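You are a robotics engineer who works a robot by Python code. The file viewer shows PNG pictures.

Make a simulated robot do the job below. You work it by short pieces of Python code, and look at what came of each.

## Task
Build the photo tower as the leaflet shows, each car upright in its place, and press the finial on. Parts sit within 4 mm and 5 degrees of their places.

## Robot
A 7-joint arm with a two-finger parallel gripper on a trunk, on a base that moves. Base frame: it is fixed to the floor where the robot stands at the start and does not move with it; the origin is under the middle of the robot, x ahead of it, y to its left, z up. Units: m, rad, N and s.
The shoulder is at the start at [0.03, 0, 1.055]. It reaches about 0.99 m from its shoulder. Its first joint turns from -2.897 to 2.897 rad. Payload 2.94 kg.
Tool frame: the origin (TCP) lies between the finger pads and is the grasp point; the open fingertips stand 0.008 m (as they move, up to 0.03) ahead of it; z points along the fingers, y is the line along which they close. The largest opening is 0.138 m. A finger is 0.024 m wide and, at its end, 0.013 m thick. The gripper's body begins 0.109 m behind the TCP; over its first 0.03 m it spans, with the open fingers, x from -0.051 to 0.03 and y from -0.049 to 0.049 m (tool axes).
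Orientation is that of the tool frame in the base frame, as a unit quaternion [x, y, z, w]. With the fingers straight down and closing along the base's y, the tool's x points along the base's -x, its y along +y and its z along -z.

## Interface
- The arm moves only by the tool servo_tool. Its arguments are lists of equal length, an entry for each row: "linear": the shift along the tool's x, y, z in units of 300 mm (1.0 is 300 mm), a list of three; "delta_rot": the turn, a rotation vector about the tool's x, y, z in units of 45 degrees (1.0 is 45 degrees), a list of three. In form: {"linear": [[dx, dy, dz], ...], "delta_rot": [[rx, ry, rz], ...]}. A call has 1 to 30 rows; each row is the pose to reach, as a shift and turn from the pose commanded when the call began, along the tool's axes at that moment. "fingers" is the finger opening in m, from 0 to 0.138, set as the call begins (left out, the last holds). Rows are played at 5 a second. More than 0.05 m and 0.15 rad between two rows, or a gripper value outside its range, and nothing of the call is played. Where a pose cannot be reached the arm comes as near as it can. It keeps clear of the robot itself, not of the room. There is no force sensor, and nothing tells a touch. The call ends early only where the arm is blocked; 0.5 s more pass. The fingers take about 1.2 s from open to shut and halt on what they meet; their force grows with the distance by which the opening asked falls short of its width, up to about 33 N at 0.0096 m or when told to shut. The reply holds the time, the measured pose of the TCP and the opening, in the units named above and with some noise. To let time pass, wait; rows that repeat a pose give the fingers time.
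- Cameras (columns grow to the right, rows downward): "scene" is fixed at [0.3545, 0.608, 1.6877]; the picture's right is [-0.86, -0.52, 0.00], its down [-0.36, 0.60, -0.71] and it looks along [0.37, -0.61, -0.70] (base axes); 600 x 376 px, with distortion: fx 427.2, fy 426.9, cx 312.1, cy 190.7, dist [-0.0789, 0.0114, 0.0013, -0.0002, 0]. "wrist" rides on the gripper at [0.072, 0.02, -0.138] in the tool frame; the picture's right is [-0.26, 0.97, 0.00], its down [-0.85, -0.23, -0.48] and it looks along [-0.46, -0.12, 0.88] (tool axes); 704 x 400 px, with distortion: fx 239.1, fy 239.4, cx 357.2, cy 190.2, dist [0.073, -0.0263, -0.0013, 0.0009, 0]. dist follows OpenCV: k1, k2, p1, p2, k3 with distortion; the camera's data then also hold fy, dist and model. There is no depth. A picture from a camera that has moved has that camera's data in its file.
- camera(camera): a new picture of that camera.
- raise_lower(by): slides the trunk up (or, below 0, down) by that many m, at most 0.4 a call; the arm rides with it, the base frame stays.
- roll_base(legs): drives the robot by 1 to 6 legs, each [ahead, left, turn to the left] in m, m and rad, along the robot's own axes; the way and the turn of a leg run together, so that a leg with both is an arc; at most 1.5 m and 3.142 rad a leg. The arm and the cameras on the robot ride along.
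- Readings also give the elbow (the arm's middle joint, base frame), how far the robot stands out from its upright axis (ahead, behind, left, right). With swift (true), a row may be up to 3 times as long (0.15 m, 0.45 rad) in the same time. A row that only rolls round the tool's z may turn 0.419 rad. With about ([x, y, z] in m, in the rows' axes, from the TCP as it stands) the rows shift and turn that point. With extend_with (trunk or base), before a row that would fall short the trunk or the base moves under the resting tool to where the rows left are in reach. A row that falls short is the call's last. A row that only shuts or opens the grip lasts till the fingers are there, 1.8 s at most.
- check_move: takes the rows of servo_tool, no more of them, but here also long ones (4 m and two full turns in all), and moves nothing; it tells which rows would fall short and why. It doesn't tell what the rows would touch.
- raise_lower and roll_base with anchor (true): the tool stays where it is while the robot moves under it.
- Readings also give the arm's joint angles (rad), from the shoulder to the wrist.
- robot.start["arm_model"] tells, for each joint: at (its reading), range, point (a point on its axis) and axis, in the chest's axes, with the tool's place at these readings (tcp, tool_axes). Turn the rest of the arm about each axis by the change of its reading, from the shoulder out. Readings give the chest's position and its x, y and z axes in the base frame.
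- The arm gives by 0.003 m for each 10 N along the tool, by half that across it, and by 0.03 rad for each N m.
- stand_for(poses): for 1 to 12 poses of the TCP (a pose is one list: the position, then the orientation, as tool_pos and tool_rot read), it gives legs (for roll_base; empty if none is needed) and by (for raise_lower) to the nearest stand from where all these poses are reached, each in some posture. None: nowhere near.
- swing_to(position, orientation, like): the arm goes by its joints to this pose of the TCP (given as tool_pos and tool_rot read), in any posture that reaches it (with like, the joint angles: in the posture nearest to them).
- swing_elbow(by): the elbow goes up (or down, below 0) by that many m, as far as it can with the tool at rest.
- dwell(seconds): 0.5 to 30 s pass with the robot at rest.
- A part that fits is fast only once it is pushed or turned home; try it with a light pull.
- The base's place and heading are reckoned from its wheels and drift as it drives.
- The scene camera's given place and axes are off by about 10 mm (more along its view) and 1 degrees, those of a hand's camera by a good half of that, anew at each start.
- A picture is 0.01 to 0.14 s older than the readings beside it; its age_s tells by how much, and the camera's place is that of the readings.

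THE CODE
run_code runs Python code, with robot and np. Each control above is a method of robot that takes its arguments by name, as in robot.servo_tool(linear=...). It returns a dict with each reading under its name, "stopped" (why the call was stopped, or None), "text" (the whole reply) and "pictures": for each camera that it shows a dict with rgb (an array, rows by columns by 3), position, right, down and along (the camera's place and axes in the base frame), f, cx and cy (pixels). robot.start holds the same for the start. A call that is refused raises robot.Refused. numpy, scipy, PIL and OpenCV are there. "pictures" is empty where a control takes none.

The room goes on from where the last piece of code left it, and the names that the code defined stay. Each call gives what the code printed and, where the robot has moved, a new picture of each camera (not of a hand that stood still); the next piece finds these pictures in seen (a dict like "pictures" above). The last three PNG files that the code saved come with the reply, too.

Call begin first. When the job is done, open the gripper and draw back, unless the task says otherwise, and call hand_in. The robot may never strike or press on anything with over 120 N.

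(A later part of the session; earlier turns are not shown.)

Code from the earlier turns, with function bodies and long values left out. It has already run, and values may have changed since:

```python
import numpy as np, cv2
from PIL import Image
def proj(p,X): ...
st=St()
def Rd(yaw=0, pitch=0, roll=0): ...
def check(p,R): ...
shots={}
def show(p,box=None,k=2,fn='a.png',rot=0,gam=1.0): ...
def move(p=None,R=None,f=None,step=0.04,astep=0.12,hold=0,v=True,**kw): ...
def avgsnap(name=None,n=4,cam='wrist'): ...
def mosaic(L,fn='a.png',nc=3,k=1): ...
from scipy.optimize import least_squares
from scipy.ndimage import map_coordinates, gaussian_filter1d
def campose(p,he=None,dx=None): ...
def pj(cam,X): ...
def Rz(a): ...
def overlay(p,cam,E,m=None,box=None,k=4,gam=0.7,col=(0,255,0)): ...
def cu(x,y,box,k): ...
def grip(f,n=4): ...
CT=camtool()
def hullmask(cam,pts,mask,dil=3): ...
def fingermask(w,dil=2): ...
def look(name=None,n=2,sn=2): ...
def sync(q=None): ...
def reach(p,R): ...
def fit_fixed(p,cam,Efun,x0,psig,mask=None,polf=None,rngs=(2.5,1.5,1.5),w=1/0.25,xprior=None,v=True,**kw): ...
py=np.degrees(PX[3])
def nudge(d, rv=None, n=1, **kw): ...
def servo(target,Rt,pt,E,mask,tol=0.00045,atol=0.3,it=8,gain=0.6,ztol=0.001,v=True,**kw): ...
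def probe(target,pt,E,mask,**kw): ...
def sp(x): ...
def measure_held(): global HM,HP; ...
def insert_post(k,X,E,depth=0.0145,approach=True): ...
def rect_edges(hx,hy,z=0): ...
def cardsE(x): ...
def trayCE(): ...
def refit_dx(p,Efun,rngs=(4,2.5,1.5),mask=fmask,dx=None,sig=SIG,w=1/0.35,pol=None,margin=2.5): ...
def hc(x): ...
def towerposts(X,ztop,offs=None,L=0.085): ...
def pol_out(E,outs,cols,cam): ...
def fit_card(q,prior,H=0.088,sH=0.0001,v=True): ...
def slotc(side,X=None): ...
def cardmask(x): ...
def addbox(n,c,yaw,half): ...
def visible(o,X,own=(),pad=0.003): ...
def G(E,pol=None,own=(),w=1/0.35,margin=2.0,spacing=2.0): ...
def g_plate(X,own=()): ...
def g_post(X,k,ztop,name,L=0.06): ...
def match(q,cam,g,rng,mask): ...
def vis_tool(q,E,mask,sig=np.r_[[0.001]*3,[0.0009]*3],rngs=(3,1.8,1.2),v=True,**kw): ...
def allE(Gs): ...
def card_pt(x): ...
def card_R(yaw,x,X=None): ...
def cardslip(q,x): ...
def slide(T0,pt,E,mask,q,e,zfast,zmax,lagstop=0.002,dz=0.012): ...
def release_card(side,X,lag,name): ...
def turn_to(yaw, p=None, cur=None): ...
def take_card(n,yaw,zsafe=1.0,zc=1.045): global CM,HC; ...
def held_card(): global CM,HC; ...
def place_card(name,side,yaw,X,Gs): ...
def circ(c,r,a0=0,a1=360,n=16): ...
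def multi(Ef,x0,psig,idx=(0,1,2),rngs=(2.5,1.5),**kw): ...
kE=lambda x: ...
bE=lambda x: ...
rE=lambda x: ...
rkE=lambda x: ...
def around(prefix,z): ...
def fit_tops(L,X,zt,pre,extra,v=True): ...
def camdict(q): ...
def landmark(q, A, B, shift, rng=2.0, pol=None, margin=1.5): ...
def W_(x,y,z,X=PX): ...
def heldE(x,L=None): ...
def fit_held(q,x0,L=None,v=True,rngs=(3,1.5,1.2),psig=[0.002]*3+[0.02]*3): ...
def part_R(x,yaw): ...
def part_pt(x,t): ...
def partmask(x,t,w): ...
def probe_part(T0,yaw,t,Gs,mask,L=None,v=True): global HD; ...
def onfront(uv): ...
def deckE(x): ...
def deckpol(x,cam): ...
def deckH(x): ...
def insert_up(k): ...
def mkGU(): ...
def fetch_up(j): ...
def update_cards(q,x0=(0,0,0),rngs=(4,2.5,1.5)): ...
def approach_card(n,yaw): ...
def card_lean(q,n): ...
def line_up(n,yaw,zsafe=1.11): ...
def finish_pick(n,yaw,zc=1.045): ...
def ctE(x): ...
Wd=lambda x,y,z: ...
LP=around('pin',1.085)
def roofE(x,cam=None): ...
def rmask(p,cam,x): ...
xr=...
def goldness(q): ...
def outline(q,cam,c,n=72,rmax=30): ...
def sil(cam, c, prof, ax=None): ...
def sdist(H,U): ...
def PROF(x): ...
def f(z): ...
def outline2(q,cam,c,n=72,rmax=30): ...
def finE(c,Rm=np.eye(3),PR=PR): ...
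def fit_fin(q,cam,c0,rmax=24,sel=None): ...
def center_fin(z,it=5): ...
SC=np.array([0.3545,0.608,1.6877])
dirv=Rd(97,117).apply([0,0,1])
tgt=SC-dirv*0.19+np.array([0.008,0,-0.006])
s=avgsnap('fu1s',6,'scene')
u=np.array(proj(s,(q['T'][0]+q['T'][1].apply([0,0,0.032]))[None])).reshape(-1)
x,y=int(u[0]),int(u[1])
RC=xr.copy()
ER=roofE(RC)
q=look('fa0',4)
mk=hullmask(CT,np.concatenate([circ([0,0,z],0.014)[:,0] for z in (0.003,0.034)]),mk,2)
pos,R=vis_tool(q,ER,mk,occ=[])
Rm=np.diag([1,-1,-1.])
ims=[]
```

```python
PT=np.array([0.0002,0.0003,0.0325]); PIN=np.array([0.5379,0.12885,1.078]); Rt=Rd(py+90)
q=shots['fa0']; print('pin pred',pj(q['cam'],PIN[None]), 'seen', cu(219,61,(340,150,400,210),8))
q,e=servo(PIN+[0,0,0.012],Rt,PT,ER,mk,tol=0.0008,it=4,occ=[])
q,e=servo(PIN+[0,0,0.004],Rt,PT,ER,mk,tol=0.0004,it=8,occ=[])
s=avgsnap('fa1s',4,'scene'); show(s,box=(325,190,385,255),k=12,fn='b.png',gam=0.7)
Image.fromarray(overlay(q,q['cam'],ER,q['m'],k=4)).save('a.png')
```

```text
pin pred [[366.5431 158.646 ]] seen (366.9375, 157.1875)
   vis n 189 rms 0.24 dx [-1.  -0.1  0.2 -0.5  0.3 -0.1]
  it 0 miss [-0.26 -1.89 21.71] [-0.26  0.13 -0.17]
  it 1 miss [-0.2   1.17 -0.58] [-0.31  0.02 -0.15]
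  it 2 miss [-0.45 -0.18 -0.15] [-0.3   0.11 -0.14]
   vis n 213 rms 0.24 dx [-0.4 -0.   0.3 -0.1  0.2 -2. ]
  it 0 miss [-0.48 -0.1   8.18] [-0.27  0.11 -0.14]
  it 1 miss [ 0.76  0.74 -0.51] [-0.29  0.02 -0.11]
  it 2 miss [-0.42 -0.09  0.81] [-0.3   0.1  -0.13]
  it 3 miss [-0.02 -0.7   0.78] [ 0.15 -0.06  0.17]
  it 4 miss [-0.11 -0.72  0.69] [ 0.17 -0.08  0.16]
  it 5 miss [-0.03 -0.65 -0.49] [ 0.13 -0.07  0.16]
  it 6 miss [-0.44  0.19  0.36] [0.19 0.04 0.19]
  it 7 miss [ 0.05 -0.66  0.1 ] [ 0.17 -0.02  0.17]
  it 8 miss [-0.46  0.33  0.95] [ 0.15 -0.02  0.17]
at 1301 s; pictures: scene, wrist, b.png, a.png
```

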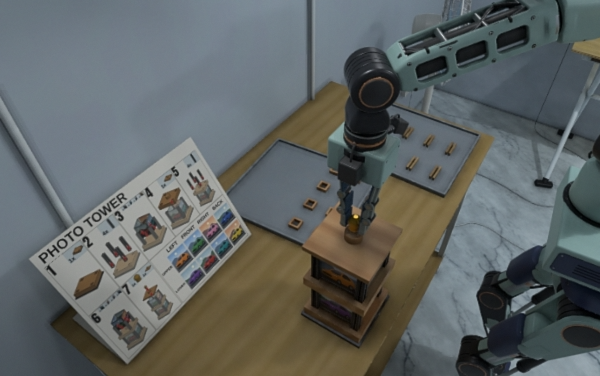

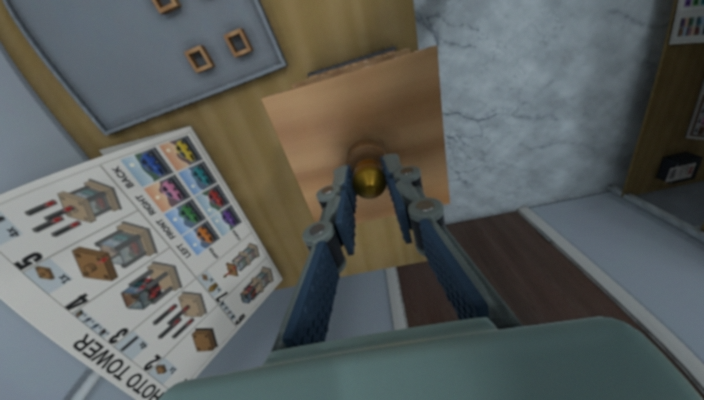

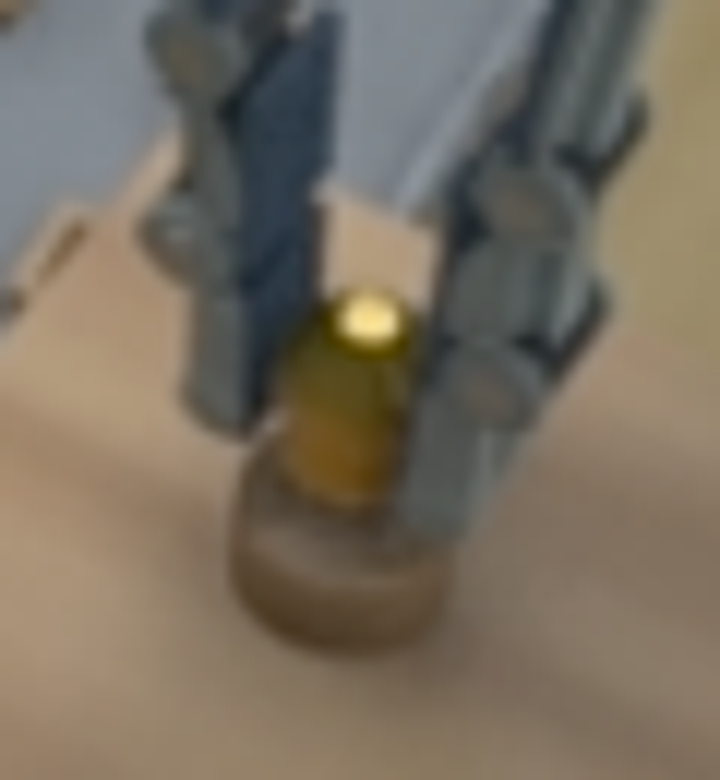

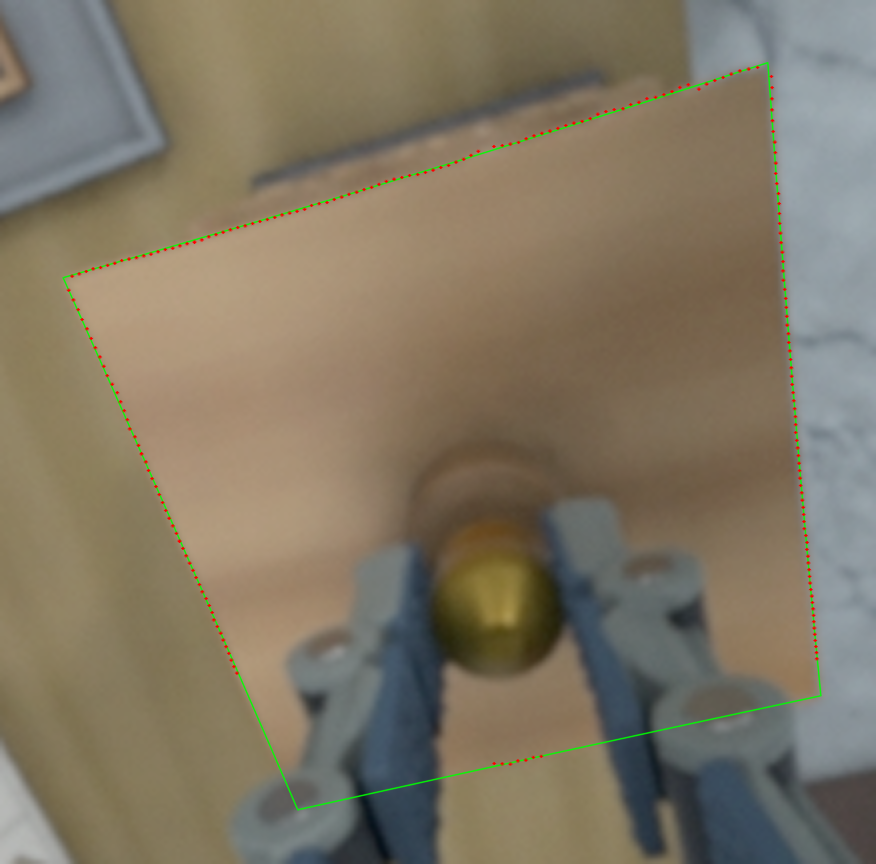

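```python
shots['fa1']=q
FI=[q]
def crop(x): return (255*(x['rgbf'][135:215,330:410]/255)**0.7).astype(np.uint8)
e=q['V'][0]+q['V'][1].apply(PT)-PIN
for i in range(10):
    corr=-0.5*e[:2] if e[2]>-0.0005 else np.zeros(2)
    nudge([*corr,-0.0013]); q,e=probe(PIN,PT,ER,mk,occ=[]); lag=(q['V'][0]-st.p)[2]; FI.append(q)
    if e[2]<-0.004 or lag>0.002: break
mosaic([crop(x) for x in FI],'a.png',nc=4,k=4)
```

```text
at [0.1  0.69 3.53] lag [ 0.32  0.53 -0.12] [-0.01 -0.03  0.04] w 0.0255
  at [-0.64  0.3   2.33] lag [-0.34  0.48 -0.02] [ 0.01  0.04 -0.02] w 0.0255
  at [ 0.45 -0.09  0.96] lag [ 0.43  0.27 -0.09] [-0.05  0.04  0.  ] w 0.0255
  at [ 0.42 -0.08 -0.34] lag [ 0.61  0.21 -0.08] [ 0.01  0.01 -0.01] w 0.0255
  at [-0.12  0.28 -2.  ] lag [ 0.27  0.55 -0.45] [-0.04  0.   -0.  ] w 0.0255
  at [-0.21  0.3  -3.48] lag [ 0.21  0.52 -0.62] [ 0.05  0.04 -0.01] w 0.0255
  at [-0.29  0.35 -5.23] lag [ 0.1   0.61 -1.07] [-0.01  0.01  0.  ] w 0.0255
at 1307 s; pictures: scene, wrist, a.png
```

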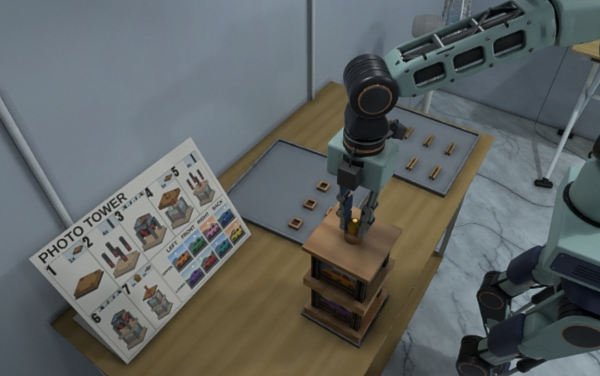

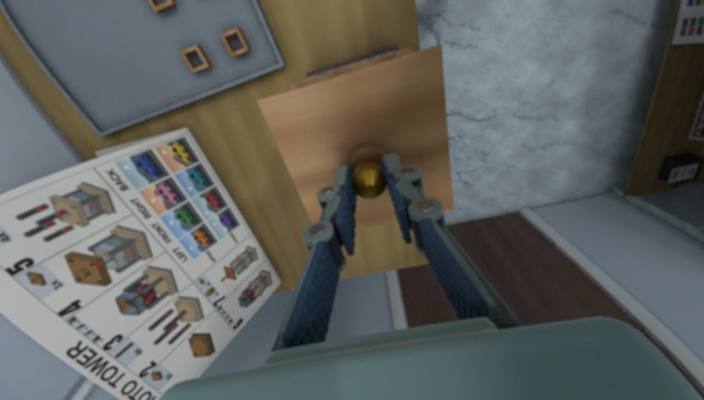

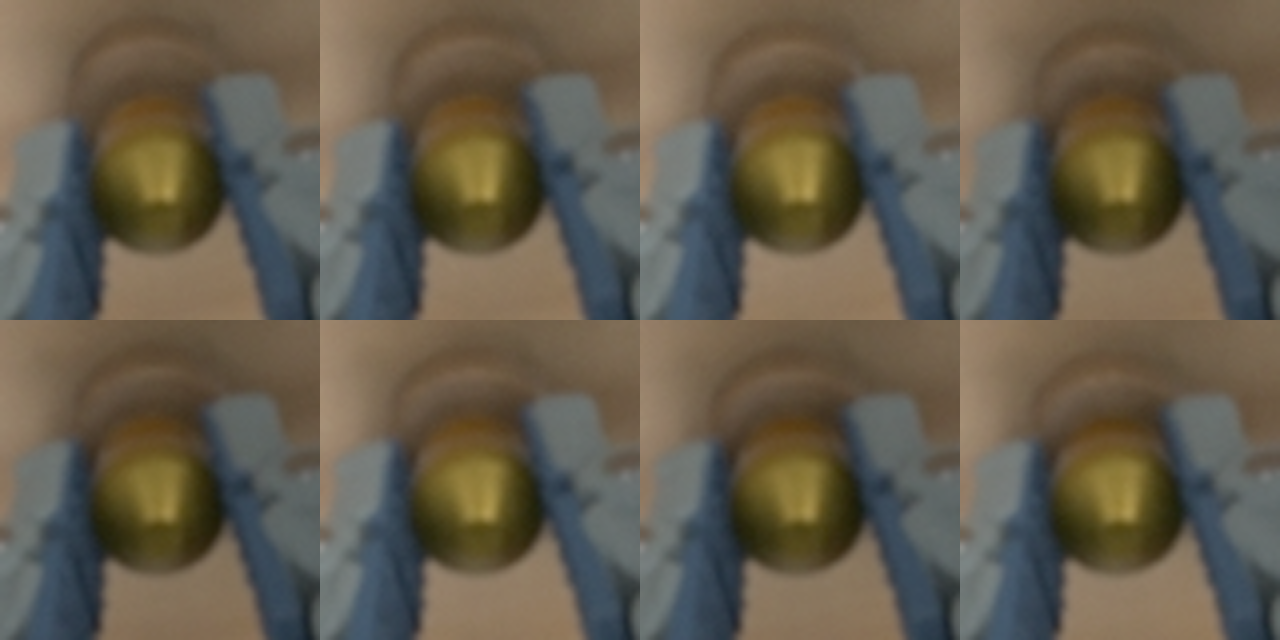

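```python
FI=[q]
for i in range(14):
    nudge([0,0,-0.0013]); q,e=probe(PIN,PT,ER,mk,occ=[]); lag=(q['V'][0]-st.p)[2]; FI.append(q)
    if lag>0.003: break
mosaic([crop(x) for x in FI],'a.png',nc=4,k=4)
s=avgsnap('fa2s',4,'scene'); show(s,box=(325,190,385,255),k=12,fn='b.png',gam=0.7)
```

```text
at [-0.52  0.52 -6.62] lag [-0.11  0.78 -1.16] [-0.02  0.04 -0.02] w 0.0255
  at [-0.3  -0.24 -6.6 ] lag [0.16 0.04 0.16] [-0.05  0.12 -0.02] w 0.0255
  at [-0.31 -0.26 -6.57] lag [ 0.14 -0.03  1.48] [0.04 0.1  0.  ] w 0.0255
  at [-0.29 -0.21 -6.59] lag [0.18 0.01 2.77] [0.04 0.12 0.02] w 0.0255
  at [-0.27 -0.23 -6.59] lag [ 0.18 -0.02  4.07] [0.07 0.11 0.01] w 0.0255
at 1312 s; pictures: scene, wrist, a.png, b.png
```

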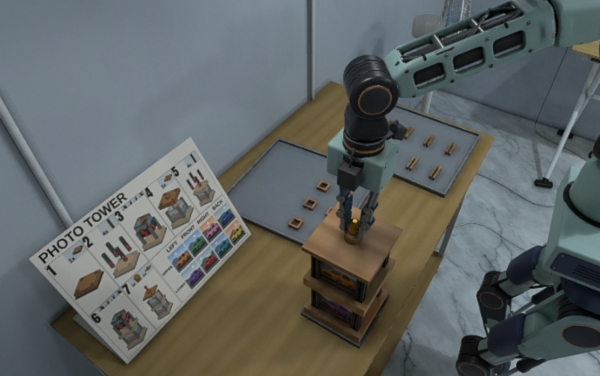

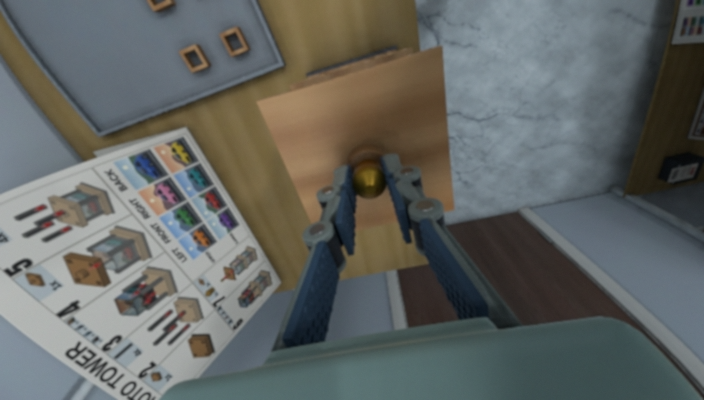

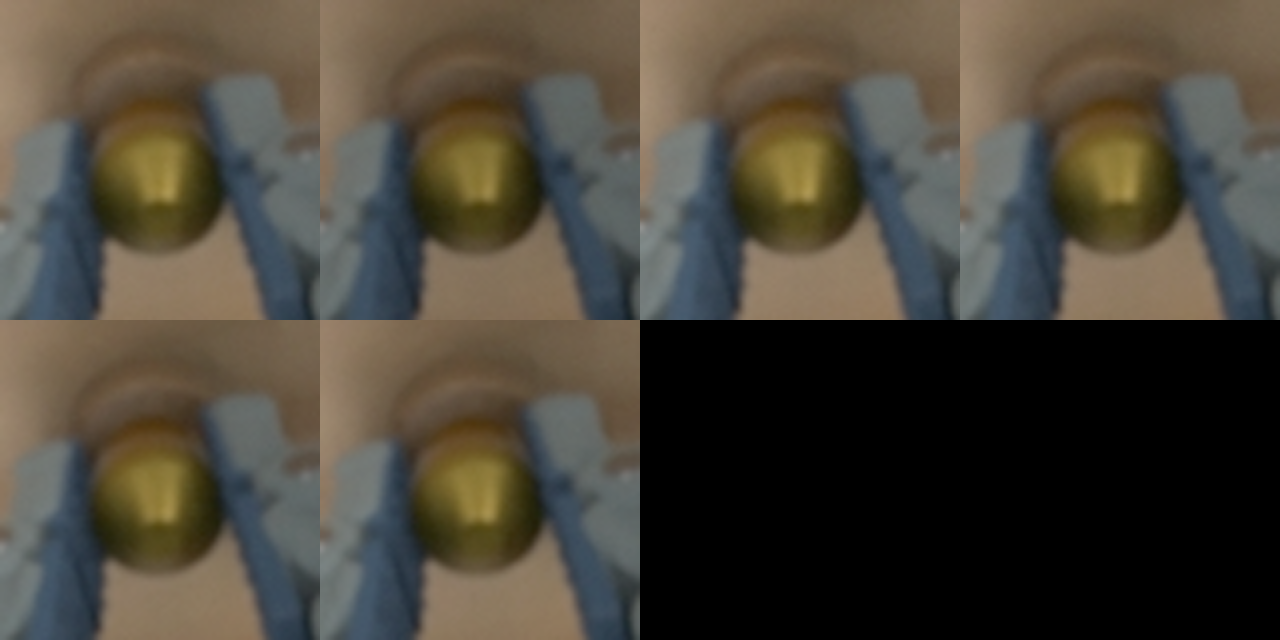

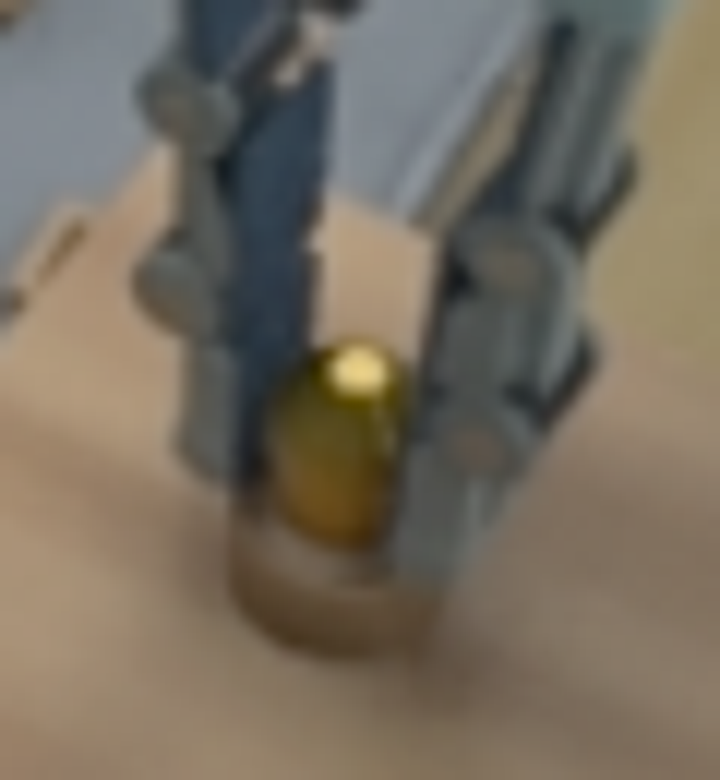

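```python
FI=[q]; e0=e.copy()
for i in range(8):
    nudge([0,0,-0.0011]); q,e=probe(PIN,PT,ER,mk,occ=[]); lag=(q['V'][0]-st.p)[2]; FI.append(q)
    if lag>0.0095: break
mosaic([crop(x) for x in FI],'a.png',nc=4,k=4)
s=avgsnap('fa3s',4,'scene'); show(s,box=(325,190,385,255),k=12,fn='b.png',gam=0.7); print(st.last['text'])
```

```text
at [-0.26 -0.16 -6.69] lag [0.16 0.05 5.06] [0.07 0.04 0.01] w 0.0255
  at [-0.24 -0.15 -6.66] lag [ 0.09 -0.01  6.19] [ 0.2  -0.1  -0.02] w 0.0255
  at [-0.25 -0.18 -6.73] lag [ 0.03 -0.04  7.22] [ 0.2  -0.21  0.03] w 0.0255
  at [-0.22 -0.2  -6.76] lag [-0.01 -0.13  8.3 ] [ 0.32 -0.31  0.04] w 0.0255
  at [-0.17 -0.14 -6.96] lag [ 0.05 -0.07  9.2 ] [ 0.32 -0.3   0.07] w 0.0255
  at [-0.11 -0.09 -7.27] lag [ 0.08 -0.01  9.99] [ 0.3  -0.37  0.09] w 0.0255
t: 1317.7
tool_pos: [0.5403, 0.13, 1.1028]
tool_rot: [-0.689, 0.725, 0.0, 0.006]
gripper_width: 0.0255
joint angles: [-0.826, 0.525, -0.197, 1.463, 0.11, 1.154, -0.901]
elbow: [0.2699, -0.0705, 1.4816]
joints allow a turn about the tool's z of: [4.538, -2.793]
trunk travel left (down, up): [-0.406, 0.047]
robot x, y, heading: [0.0962, -0.2182, 0.009]
stands out: [0.498, 0.283, 0.396, 0.283]
chest position: [0.0917, -0.2216, 1.1874]
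chest axes: [[0.9999, 0.0106, 0.0017], [-0.0106, 0.9999, 0.0013], [-0.0017, -0.0014, 1.0]]
at 1318 s; pictures: scene, wrist, a.png, b.png
```

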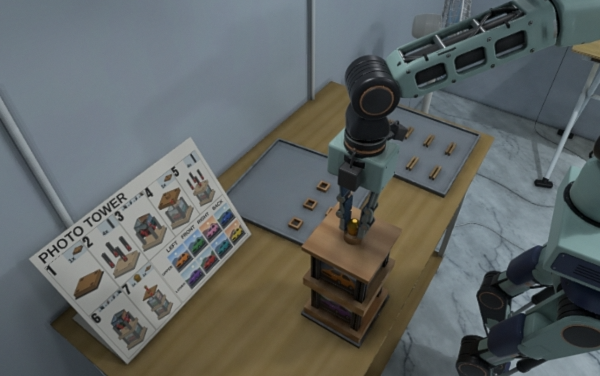

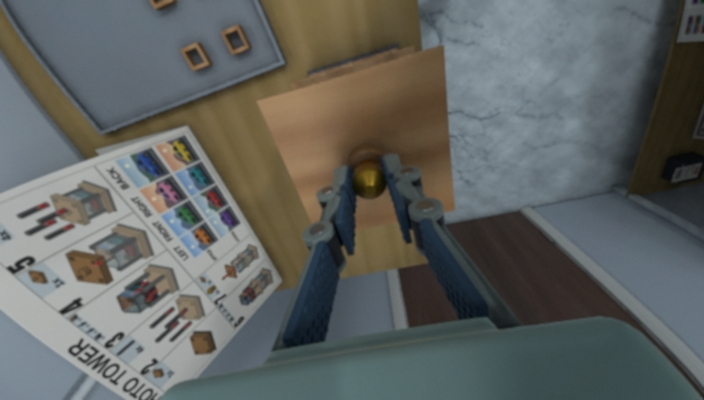

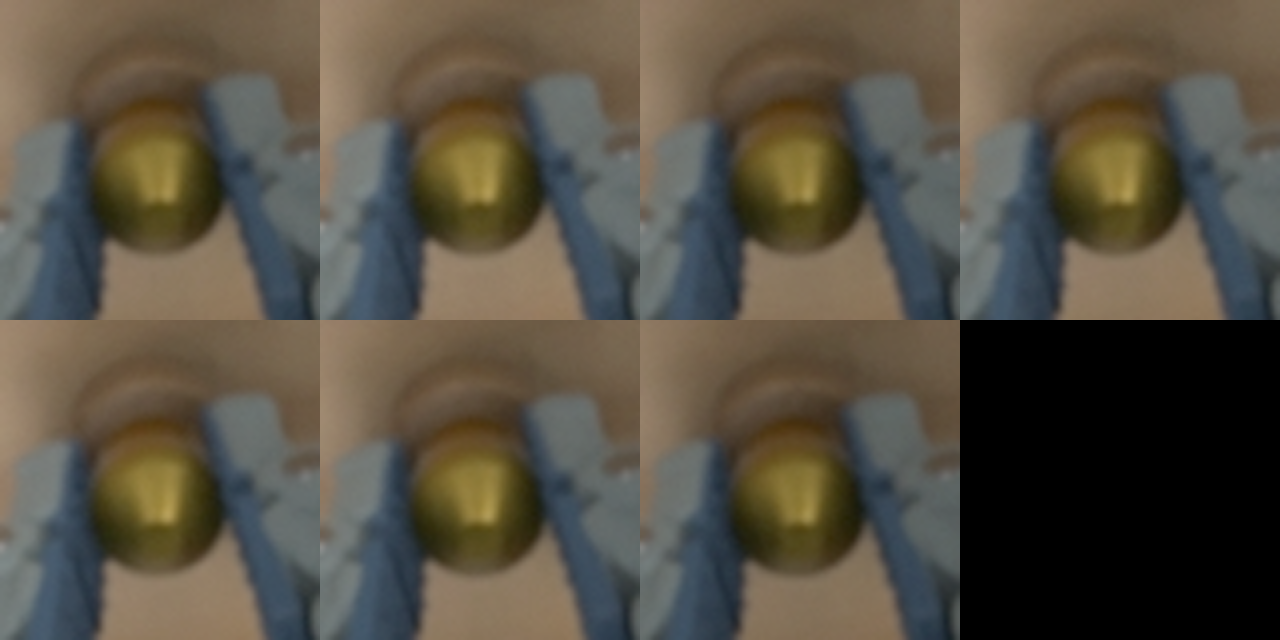

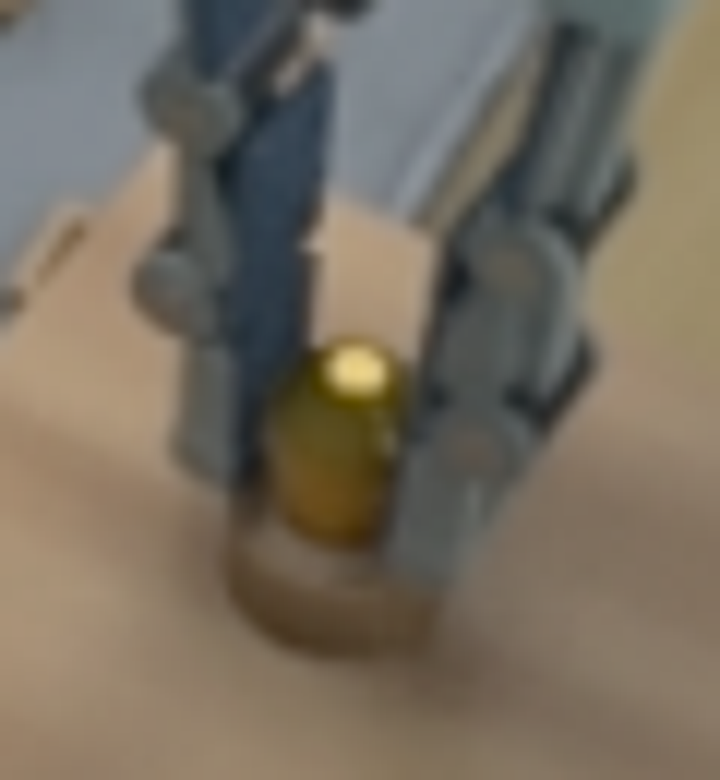

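```python
def shift(a,b,box):
    A=a['rgbf'][box[1]:box[3],box[0]:box[2]]; yy,xx=np.mgrid[box[1]:box[3],box[0]:box[2]]
    def f(z):
        B=np.stack([map_coordinates(b['rgbf'][...,c],[yy+z[1],xx+z[0]],order=3) for c in range(3)],-1); return (B*z[2]-A).ravel()
    return least_squares(f,[0.01,0.01,1.],diff_step=None).x
for x in FI[1:]: print(np.round(shift(shots['fa1'],x,(356,168,384,196)),2),np.round(shift(FI[0],x,(380,150,402,175)),2))
print('px per mm z',pj(CT,np.array([[0,0,0.013],[0,0,0.012]])))
# knob: top rim and foot arc
ims=[]
def knobE(x,cam):
    d=cam[0][:2]-RC[:2]; a=np.degrees(np.arctan2(d[1],d[0]))
    return np.concatenate([circ([RC[0]+x[2],RC[1]+x[3],x[0]],x[1],a-60,a+60,8),circ([RC[0]+x[2],RC[1]+x[3],x[0]],x[1],a+100,a+260,10),circ([RC[0]+x[2],RC[1]+x[3],RC[2]],x[1],a-50,a+50,6)])
for q_ in LP:
    x,m=fit_fixed(q_,q_['cam'],lambda x:knobE(x,q_['cam']),[1.066,0.018,0,0],[0.005,0.002,0.0003,0.0003],margin=0.5,spacing=1,ming=1.0)
    ims.append(overlay(q_,q_['cam'],knobE(x,q_['cam']),m,k=7))
mosaic(ims,'a.png',nc=2)
q_=shots['side1']; u=pj(campose(q_),np.array([[RC[0],RC[1],1.066]]))[0].astype(int); print(u)
show(q_,box=(u[0]-45,u[1]-35,u[0]+45,u[1]+35),k=10,fn='b.png',gam=0.7,rot=180)
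```

```text
[-0.04  0.03  0.93] [0.01 0.01 0.92]
[-0.02  0.04  1.04] [0.01 0.01 1.04]
[-0.01  0.11  0.97] [0.01 0.01 0.98]
[-0.01  0.07  0.93] [0.01 0.01 0.94]
[-0.01  0.23  0.98] [0.01 0.01 1.  ]
[-0.02  0.38  1.08] [0.01 0.01 1.11]
px per mm z [[368.6922 183.2362]
 [368.7571 183.8638]]
x [1064.16   18.14    1.21   -0.67] sd [0.21 0.04 0.09 0.05] n 126 rms 0.60
x [1068.72   17.85    0.25    0.28] sd [0.15 0.04 0.04 0.06] n 127 rms 0.43
x [1068.16   18.01   -0.17   -0.04] sd [0.17 0.03 0.04 0.07] n 140 rms 0.44
x [1068.34   17.64    0.6    -0.01] sd [0.15 0.03 0.06 0.03] n 144 rms 0.17
[381 303]
at 1318 s; pictures: a.png, b.png
```

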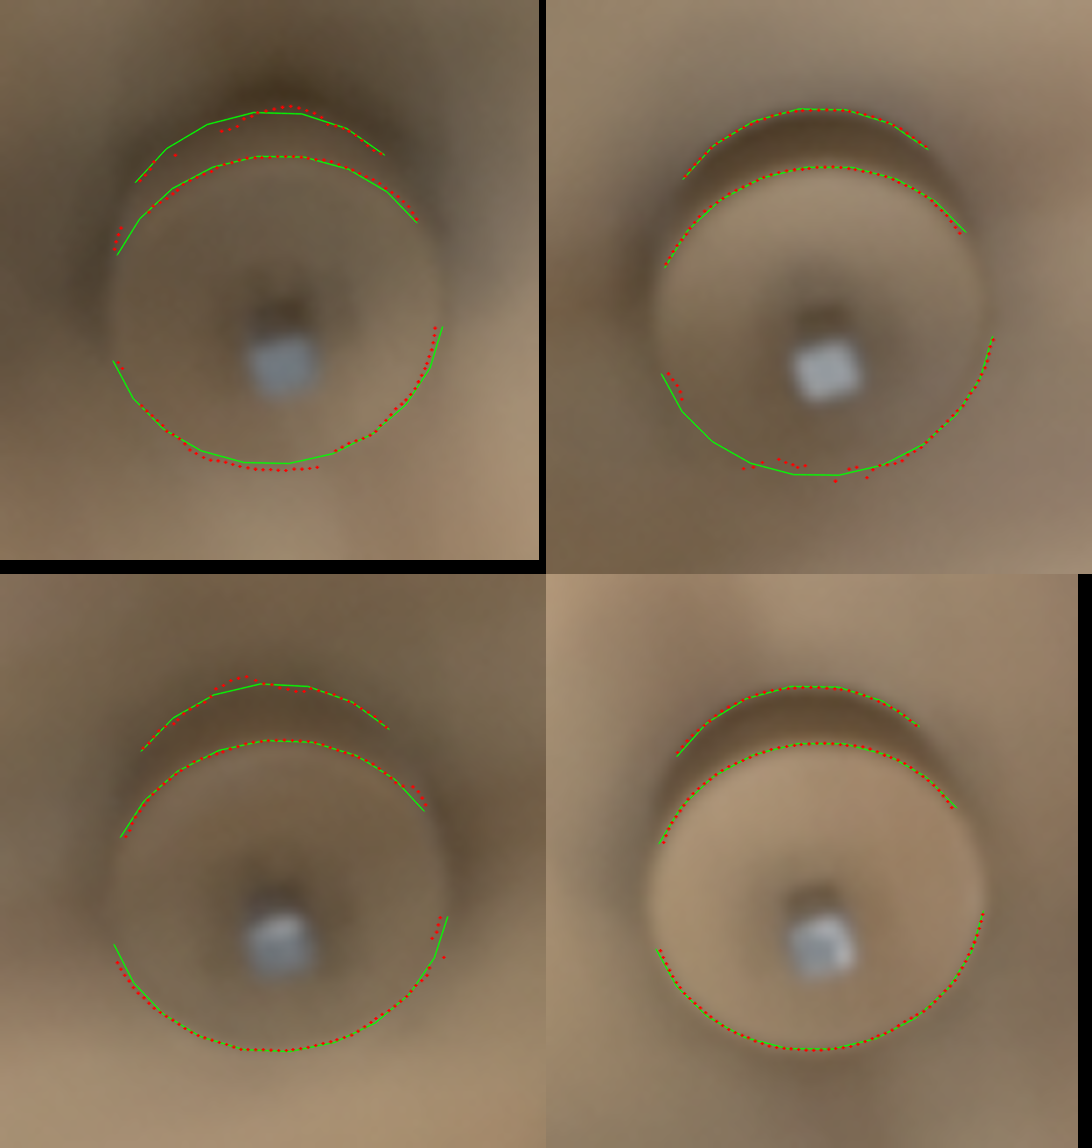

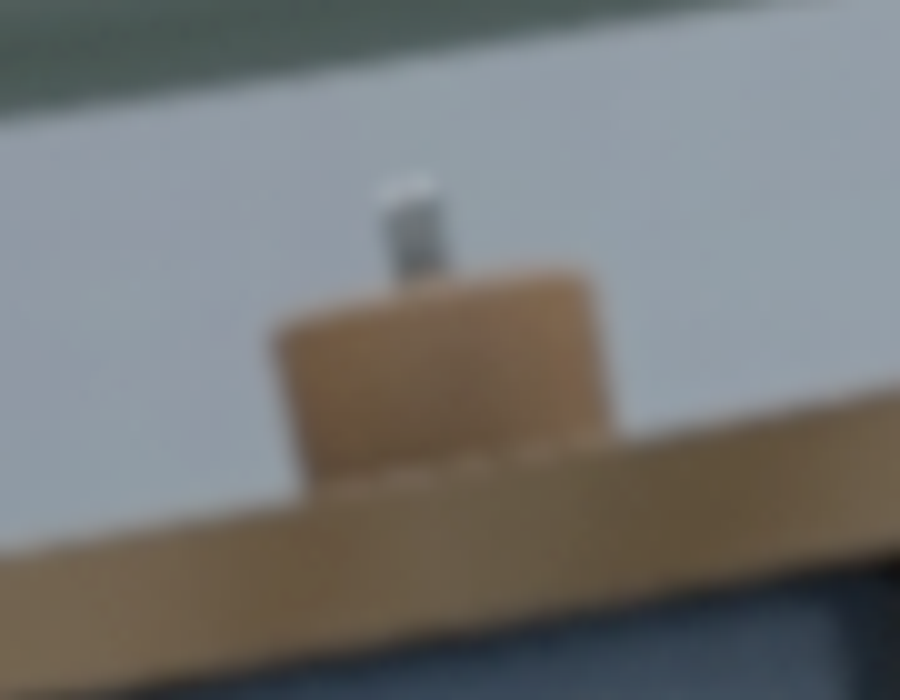

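```python
s0=avgsnap('s_pre',6,'scene')
for d in (0.004,0.004,0.0015,0.0012,0.0012,0.0012):
    nudge([0,0,d]); q,e=probe(PIN,PT,ER,mk,occ=[]); s=avgsnap(None,4,'scene')
    print('      fin in hand',np.round(shift(shots['fa1'],q,(356,168,384,196))[:2],2),'roof in scene',np.round(shift(s0,s,(300,235,335,265))[:2],2),np.round(shift(s0,s,(355,265,392,295))[:2],2),'z',round(q['T'][0][2],4))
    if e[2]>-0.0058: break
```

```text
at [ 0.05  3.78 -7.21] lag [0.22 3.87 6.04] [ 0.28 -0.38  0.19] w 0.0255
      fin in hand [-0.02  0.39] roof in scene [ 0.06 -0.02] [ 0.03 -0.  ] z 1.1035
  at [-0.15 -0.19 -7.2 ] lag [ 0.04 -0.04  2.05] [ 0.17 -0.35  0.1 ] w 0.0255
      fin in hand [0.   0.28] roof in scene [ 0.24 -0.05] [ 0.18 -0.01] z 1.1034
  at [-0.15 -0.23 -7.17] lag [ 0.06 -0.04  0.58] [ 0.09 -0.32  0.09] w 0.0255
      fin in hand [-0.    0.35] roof in scene [ 0.24 -0.06] [ 0.17 -0.  ] z 1.1032
  at [-0.11 -0.26 -7.18] lag [ 0.15 -0.   -0.62] [-0.01 -0.22  0.16] w 0.0255
      fin in hand [-0.02  0.22] roof in scene [ 0.52 -0.16] [ 0.34 -0.06] z 1.1032
  at [ 0.17 -0.23 -7.14] lag [ 0.61  0.08 -1.79] [-0.09  0.09  0.14] w 0.0255
      fin in hand [-0.02  0.23] roof in scene [ 0.15 -0.13] [ 0.16 -0.07] z 1.1035
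  at [ 0.1  -0.26 -7.08] lag [ 0.49 -0.   -2.93] [-0.02 -0.    0.13] w 0.0255
      fin in hand [-0.01  0.2 ] roof in scene [ 0.25 -0.42] [ 0.29 -0.43] z 1.1048
at 1324 s; pictures: scene, wrist
```

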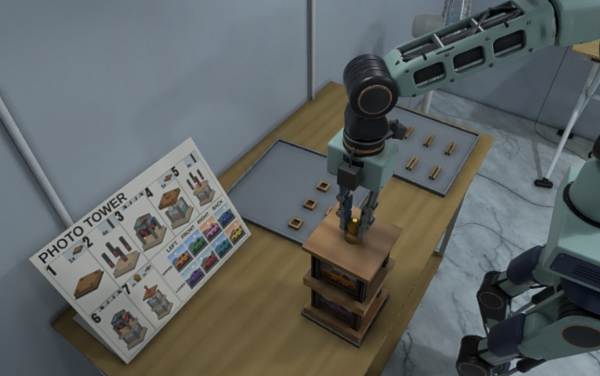

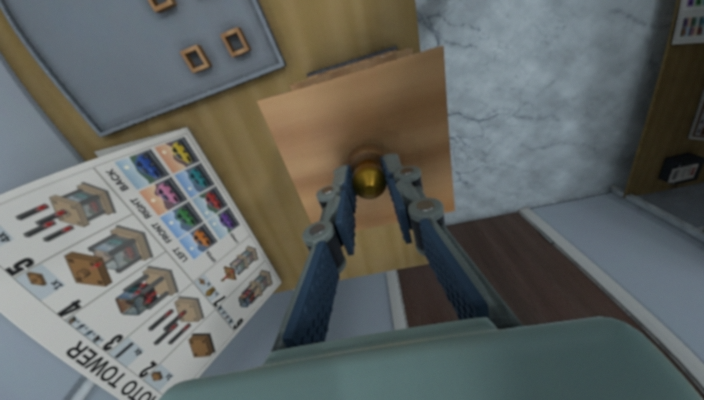

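```python
for d in (0.0013,0.0013,0.0013,0.0015):
    nudge([0,0,-d]); q,e=probe(PIN,PT,ER,mk,occ=[]); s=avgsnap(None,4,'scene')
    print('      roof in scene',np.round(shift(s0,s,(300,235,335,265))[:2],2),np.round(shift(s0,s,(355,265,392,295))[:2],2),'z',round(q['T'][0][2],4))
nudge([0,0,0.0027]); q,e=probe(PIN,PT,ER,mk,occ=[])
print(grip(0.034,5)); print(grip(0.06,4))
q=look('frel',3); sync(q)
nudge([0,0,0.05],step=0.02)
s=avgsnap('s_rel',6,'scene'); print(np.round(shift(s0,s,(300,235,335,265))[:2],2),np.round(shift(s0,s,(355,265,392,295))[:2],2))
show(s,box=(325,190,385,255),k=12,fn='b.png',gam=0.7)
mosaic([crop(q)],'a.png',nc=1,k=8)
```

```text
at [ 0.32  4.03 -7.12] lag [ 0.73  4.26 -1.67] [0.04 0.02 0.22] w 0.0255
      roof in scene [0.04 0.17] [0.08 0.08] z 1.104
  at [ 0.05  4.04 -7.21] lag [ 0.29  4.28 -0.46] [ 0.02 -0.26  0.19] w 0.0255
      roof in scene [0.   0.25] [-0.    0.29] z 1.1038
  at [-0.2  -0.24 -7.23] lag [0.02 0.01 0.82] [ 0.01 -0.29  0.13] w 0.0255
      roof in scene [0.31 0.  ] [0.22 0.02] z 1.1033
  at [-0.19 -0.24 -7.23] lag [0.05 0.   2.32] [ 0.01 -0.27  0.13] w 0.0255
      roof in scene [ 0.3  -0.01] [0.19 0.  ] z 1.103
  at [-0.2  -0.25 -7.17] lag [ 0.03 -0.02 -0.31] [ 0.04 -0.28  0.13] w 0.0255
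0.0339
0.06
[ 0.3  -0.13] [ 0.23 -0.03]
at 1333 s; pictures: scene, wrist, b.png, a.png
```

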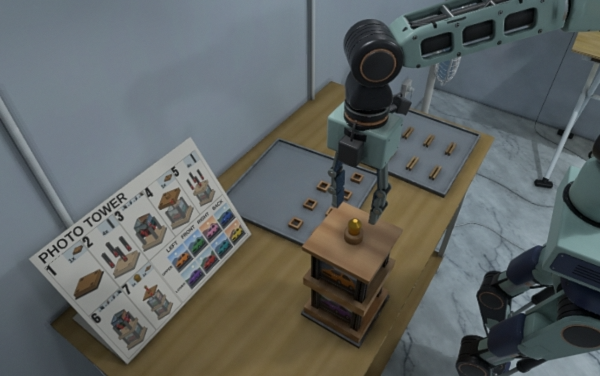

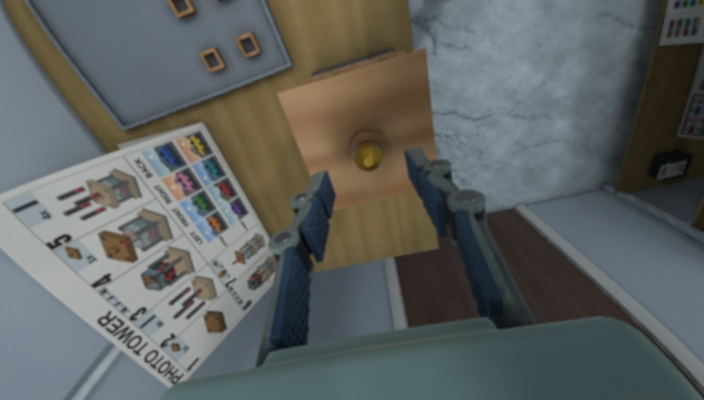

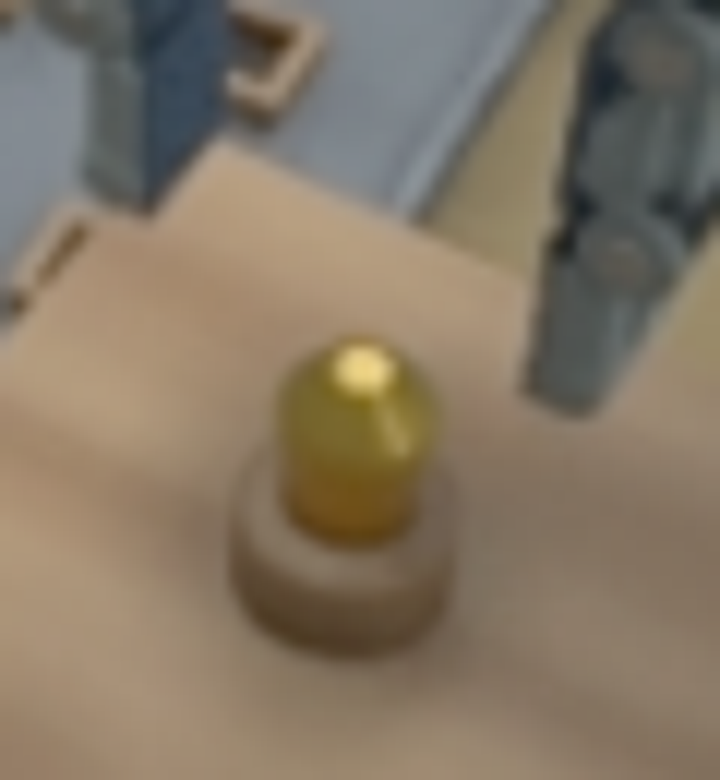

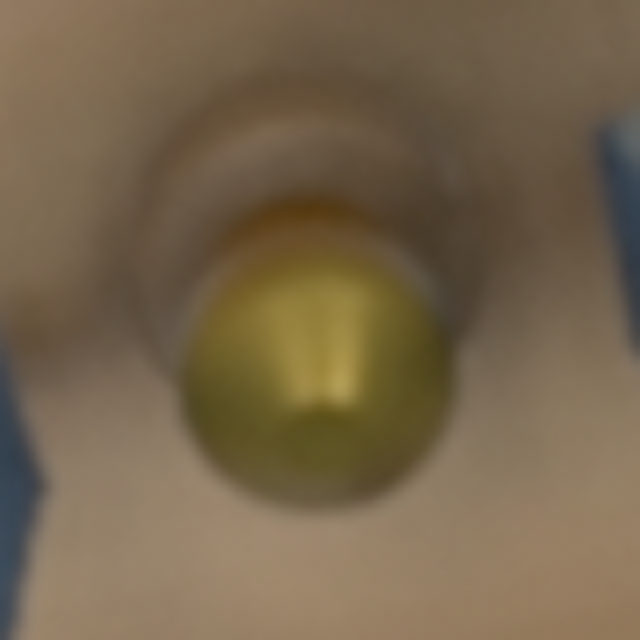

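```python
grip(0.138,6); move([0.538,0.12,1.18],Rd(87),v=False)
print(check([0.538,0.115,1.18],Rd(87,70)))
move([0.538,0.115,1.18],Rd(87,70),astep=0.1); sync(); print(st.last['joint angles'],st.last['elbow'])
print(check([0.538,0.125,1.092],Rd(87,70)))
move([0.538,0.125,1.092],Rd(87,70),step=0.02)
q=look('fs0',6); cam=campose(q); print(cam[0],q['q'])
u=pj(cam,np.array([[RC[0],RC[1],1.075]]))[0].astype(int); print(u)
show(q,box=(u[0]-50,u[1]-45,u[0]+50,u[1]+55),k=10,fn='a.png',gam=0.7,rot=180)
```

```text
every row is in reach
t=1338.5 pos=[0.5387, 0.1152, 1.1805] err_mm=[0.7 0.2 0.5] aerr_deg=[ 0.12 -0.16 -0.17] w=0.1378 stop=None
[-0.232, 0.344, -0.052, 2.077, 1.527, 1.164, -2.368] [0.2706, -0.1831, 1.5145]
every row is in reach
t=1340.3 pos=[0.5396, 0.1261, 1.0929] err_mm=[1.6 1.1 0.9] aerr_deg=[ 0.3  -0.07 -0.01] w=0.1378 stop=None
[ 0.5182 -0.0353  1.0674] [-0.225  0.541 -0.021  2.103  1.642  1.147 -2.611]
[364 164]
at 1341 s; pictures: scene, wrist, a.png
```

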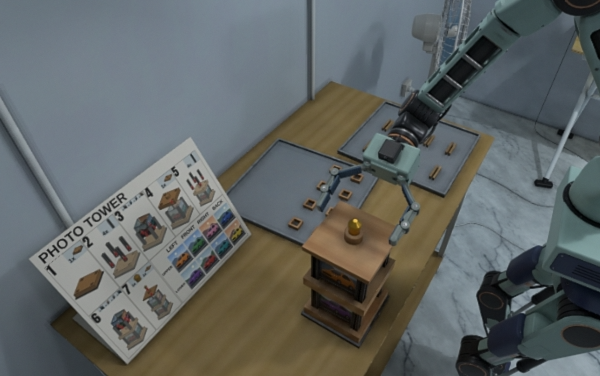

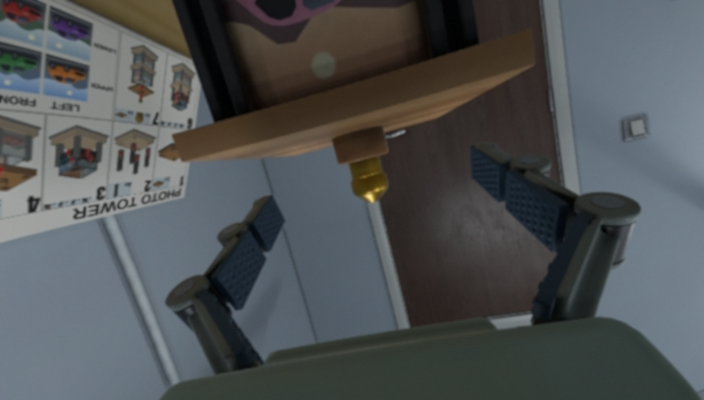

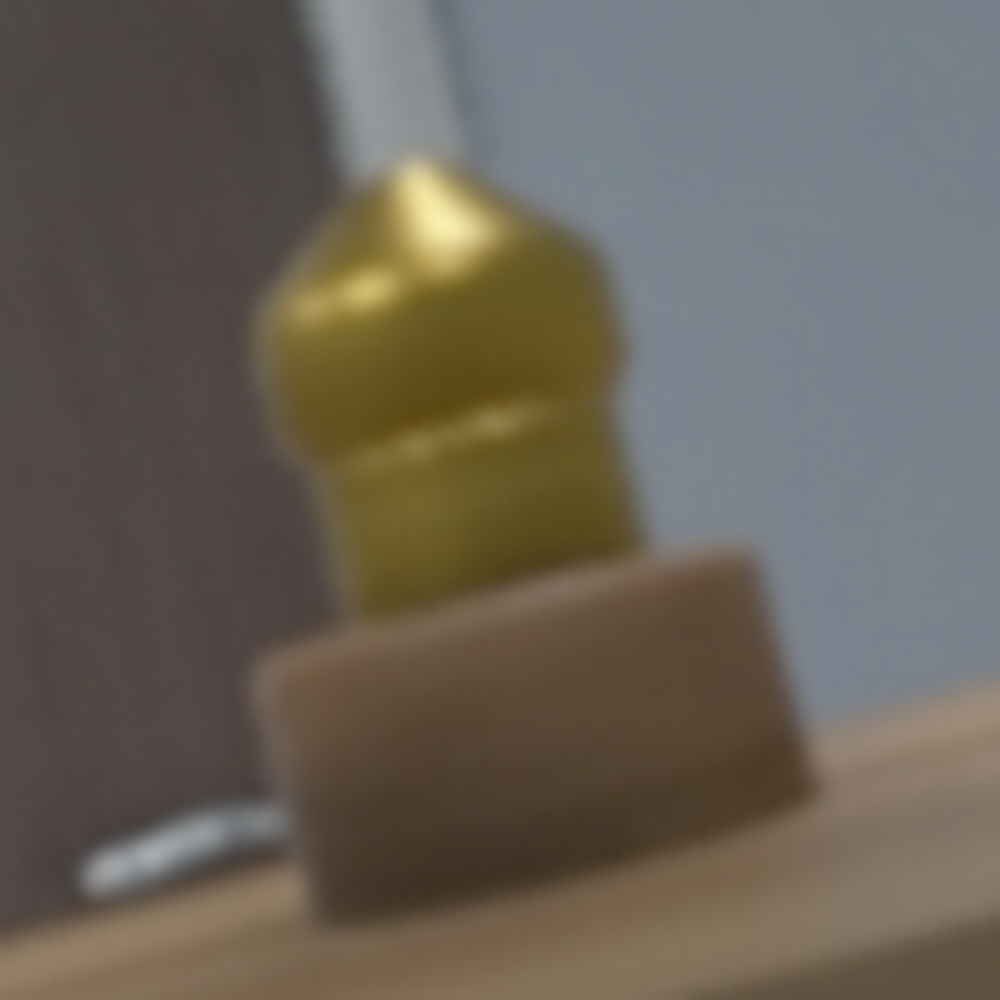

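```python
move([0.538,0.11,1.16],Rd(87,70),step=0.02,v=False)
move([0.53,-0.02,1.14],Rd(87,50),v=False)
print(check([0.53,-0.02,0.99],Rd(87,50)))
move([0.53,-0.02,0.99],Rd(87,50),step=0.03)
q=look('fin_right',6); cam=campose(q); print(cam[0],q['q'])
u=pj(cam,np.array([[RC[0],RC[1]-0.06,0.96]]))[0].astype(int); print(u)
show(q,box=(u[0]-150,0,u[0]+150,330),k=3,fn='a.png',gam=0.6,rot=180)
```

```text
every row is in reach
t=1344.7 pos=[0.5332, -0.0205, 0.988] err_mm=[ 3.2 -0.5 -2. ] aerr_deg=[ 0.11 -0.27 -0.07] w=0.1378 stop=None
[ 0.511  -0.1798  1.0192] [-0.096  0.579 -0.147  2.15   1.325  0.998 -2.641]
[372 180]
at 1345 s; pictures: scene, wrist, a.png
```

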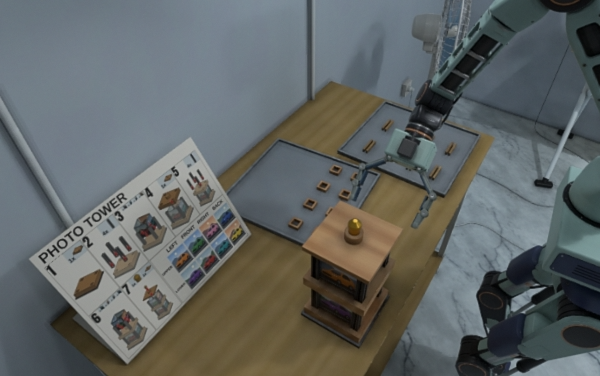

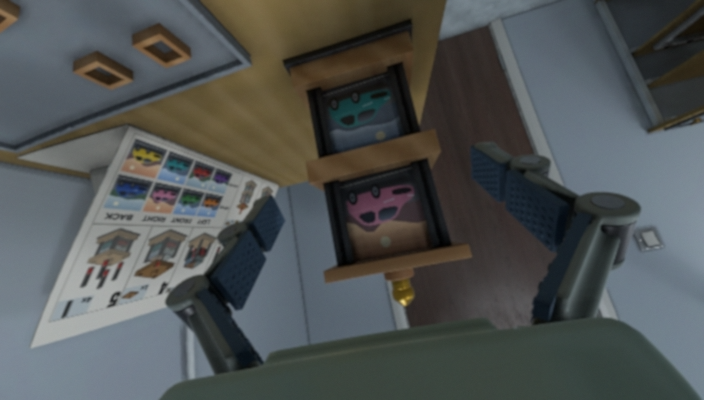

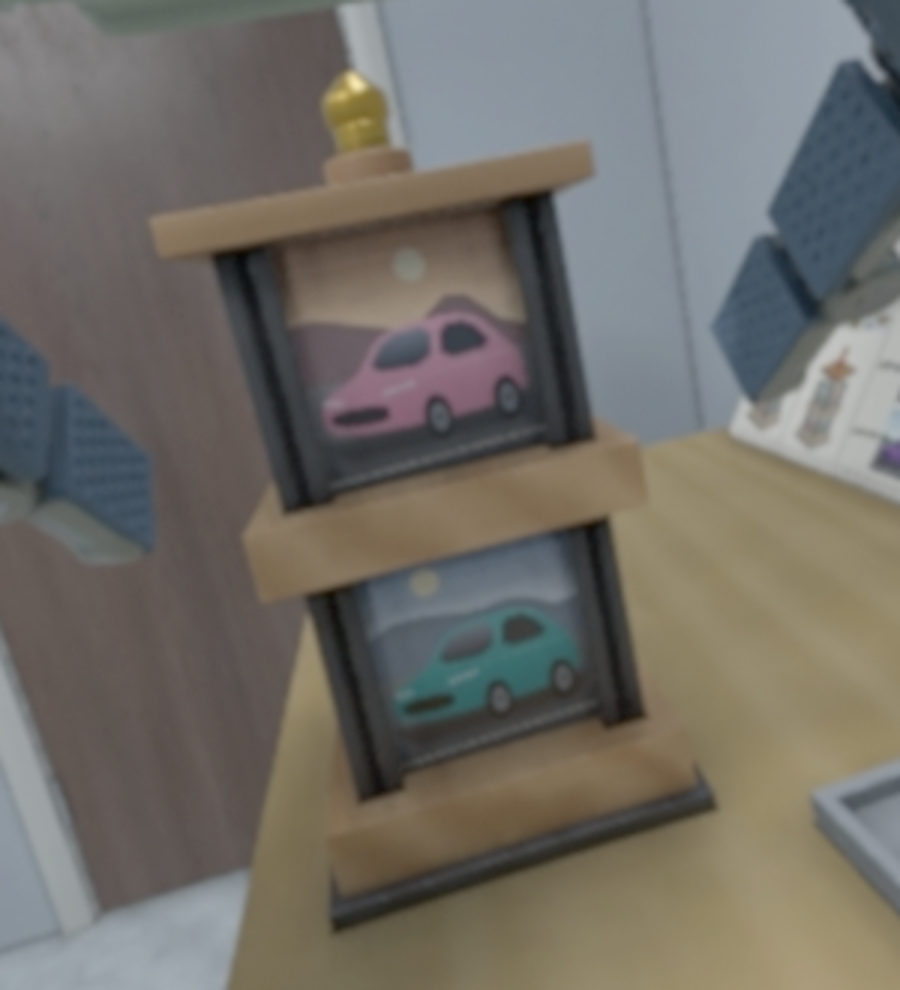

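```python
def facefit(q,side):
    cam=campose(q); Rm=Rz(np.radians(py+side))
    def Ef(x):
        L=[]
        for i in range(5): L.append([np.r_[RC[:2],0]+Rm@[-0.070,-0.066,x[2*i]],np.r_[RC[:2],0]+Rm@[-0.070,0.066,x[2*i+1]]])
        return np.array(L)
    x0=np.repeat([0.833,0.9245,0.9484,1.039,1.050],2)
    x,m=fit_fixed(q,cam,Ef,x0,[0.004]*10,rngs=(3,2,1.2),ming=0.7)
    return overlay(q,cam,Ef(x),m,k=3,gam=0.6)[::-1,::-1]
im1=facefit(shots['fin_right'],90)
move([0.50,-0.03,1.14],Rd(87,50),step=0.03,v=False)
move([0.42,0.0,1.16],Rd(45,35),v=False)
move([0.405,0.125,1.15],Rd(10,40),v=False); sync()
print(check([0.40,0.125,0.99],Rd(10,40)))
move([0.40,0.125,0.99],Rd(10,40),step=0.03)
q=look('fin_front',6); im2=facefit(q,0)
mosaic([np.ascontiguousarray(im1),np.ascontiguousarray(im2)],'a.png',nc=2)
```

```text
x [ 835.5   832.03  924.45  924.71  950.13  950.15 1040.08 1040.76 1051.76 1049.89] sd [0.12 0.12 0.08 0.09 0.14 0.14 0.09 0.08 0.07 0.07] n 274 rms 0.36
every row is in reach
t=1354.9 pos=[0.4001, 0.1245, 0.9872] err_mm=[ 0.1 -0.5 -2.8] aerr_deg=[ 0.19 -0.13 -0.41] w=0.1378 stop=None
x [ 834.15  834.6   924.86  925.02  949.75  949.89 1040.16 1040.51 1051.92 1052.28] sd [0.14 0.13 0.09 0.1  0.09 0.09 0.06 0.06 0.05 0.05] n 314 rms 0.29
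at 1355 s; pictures: scene, wrist, a.png
```

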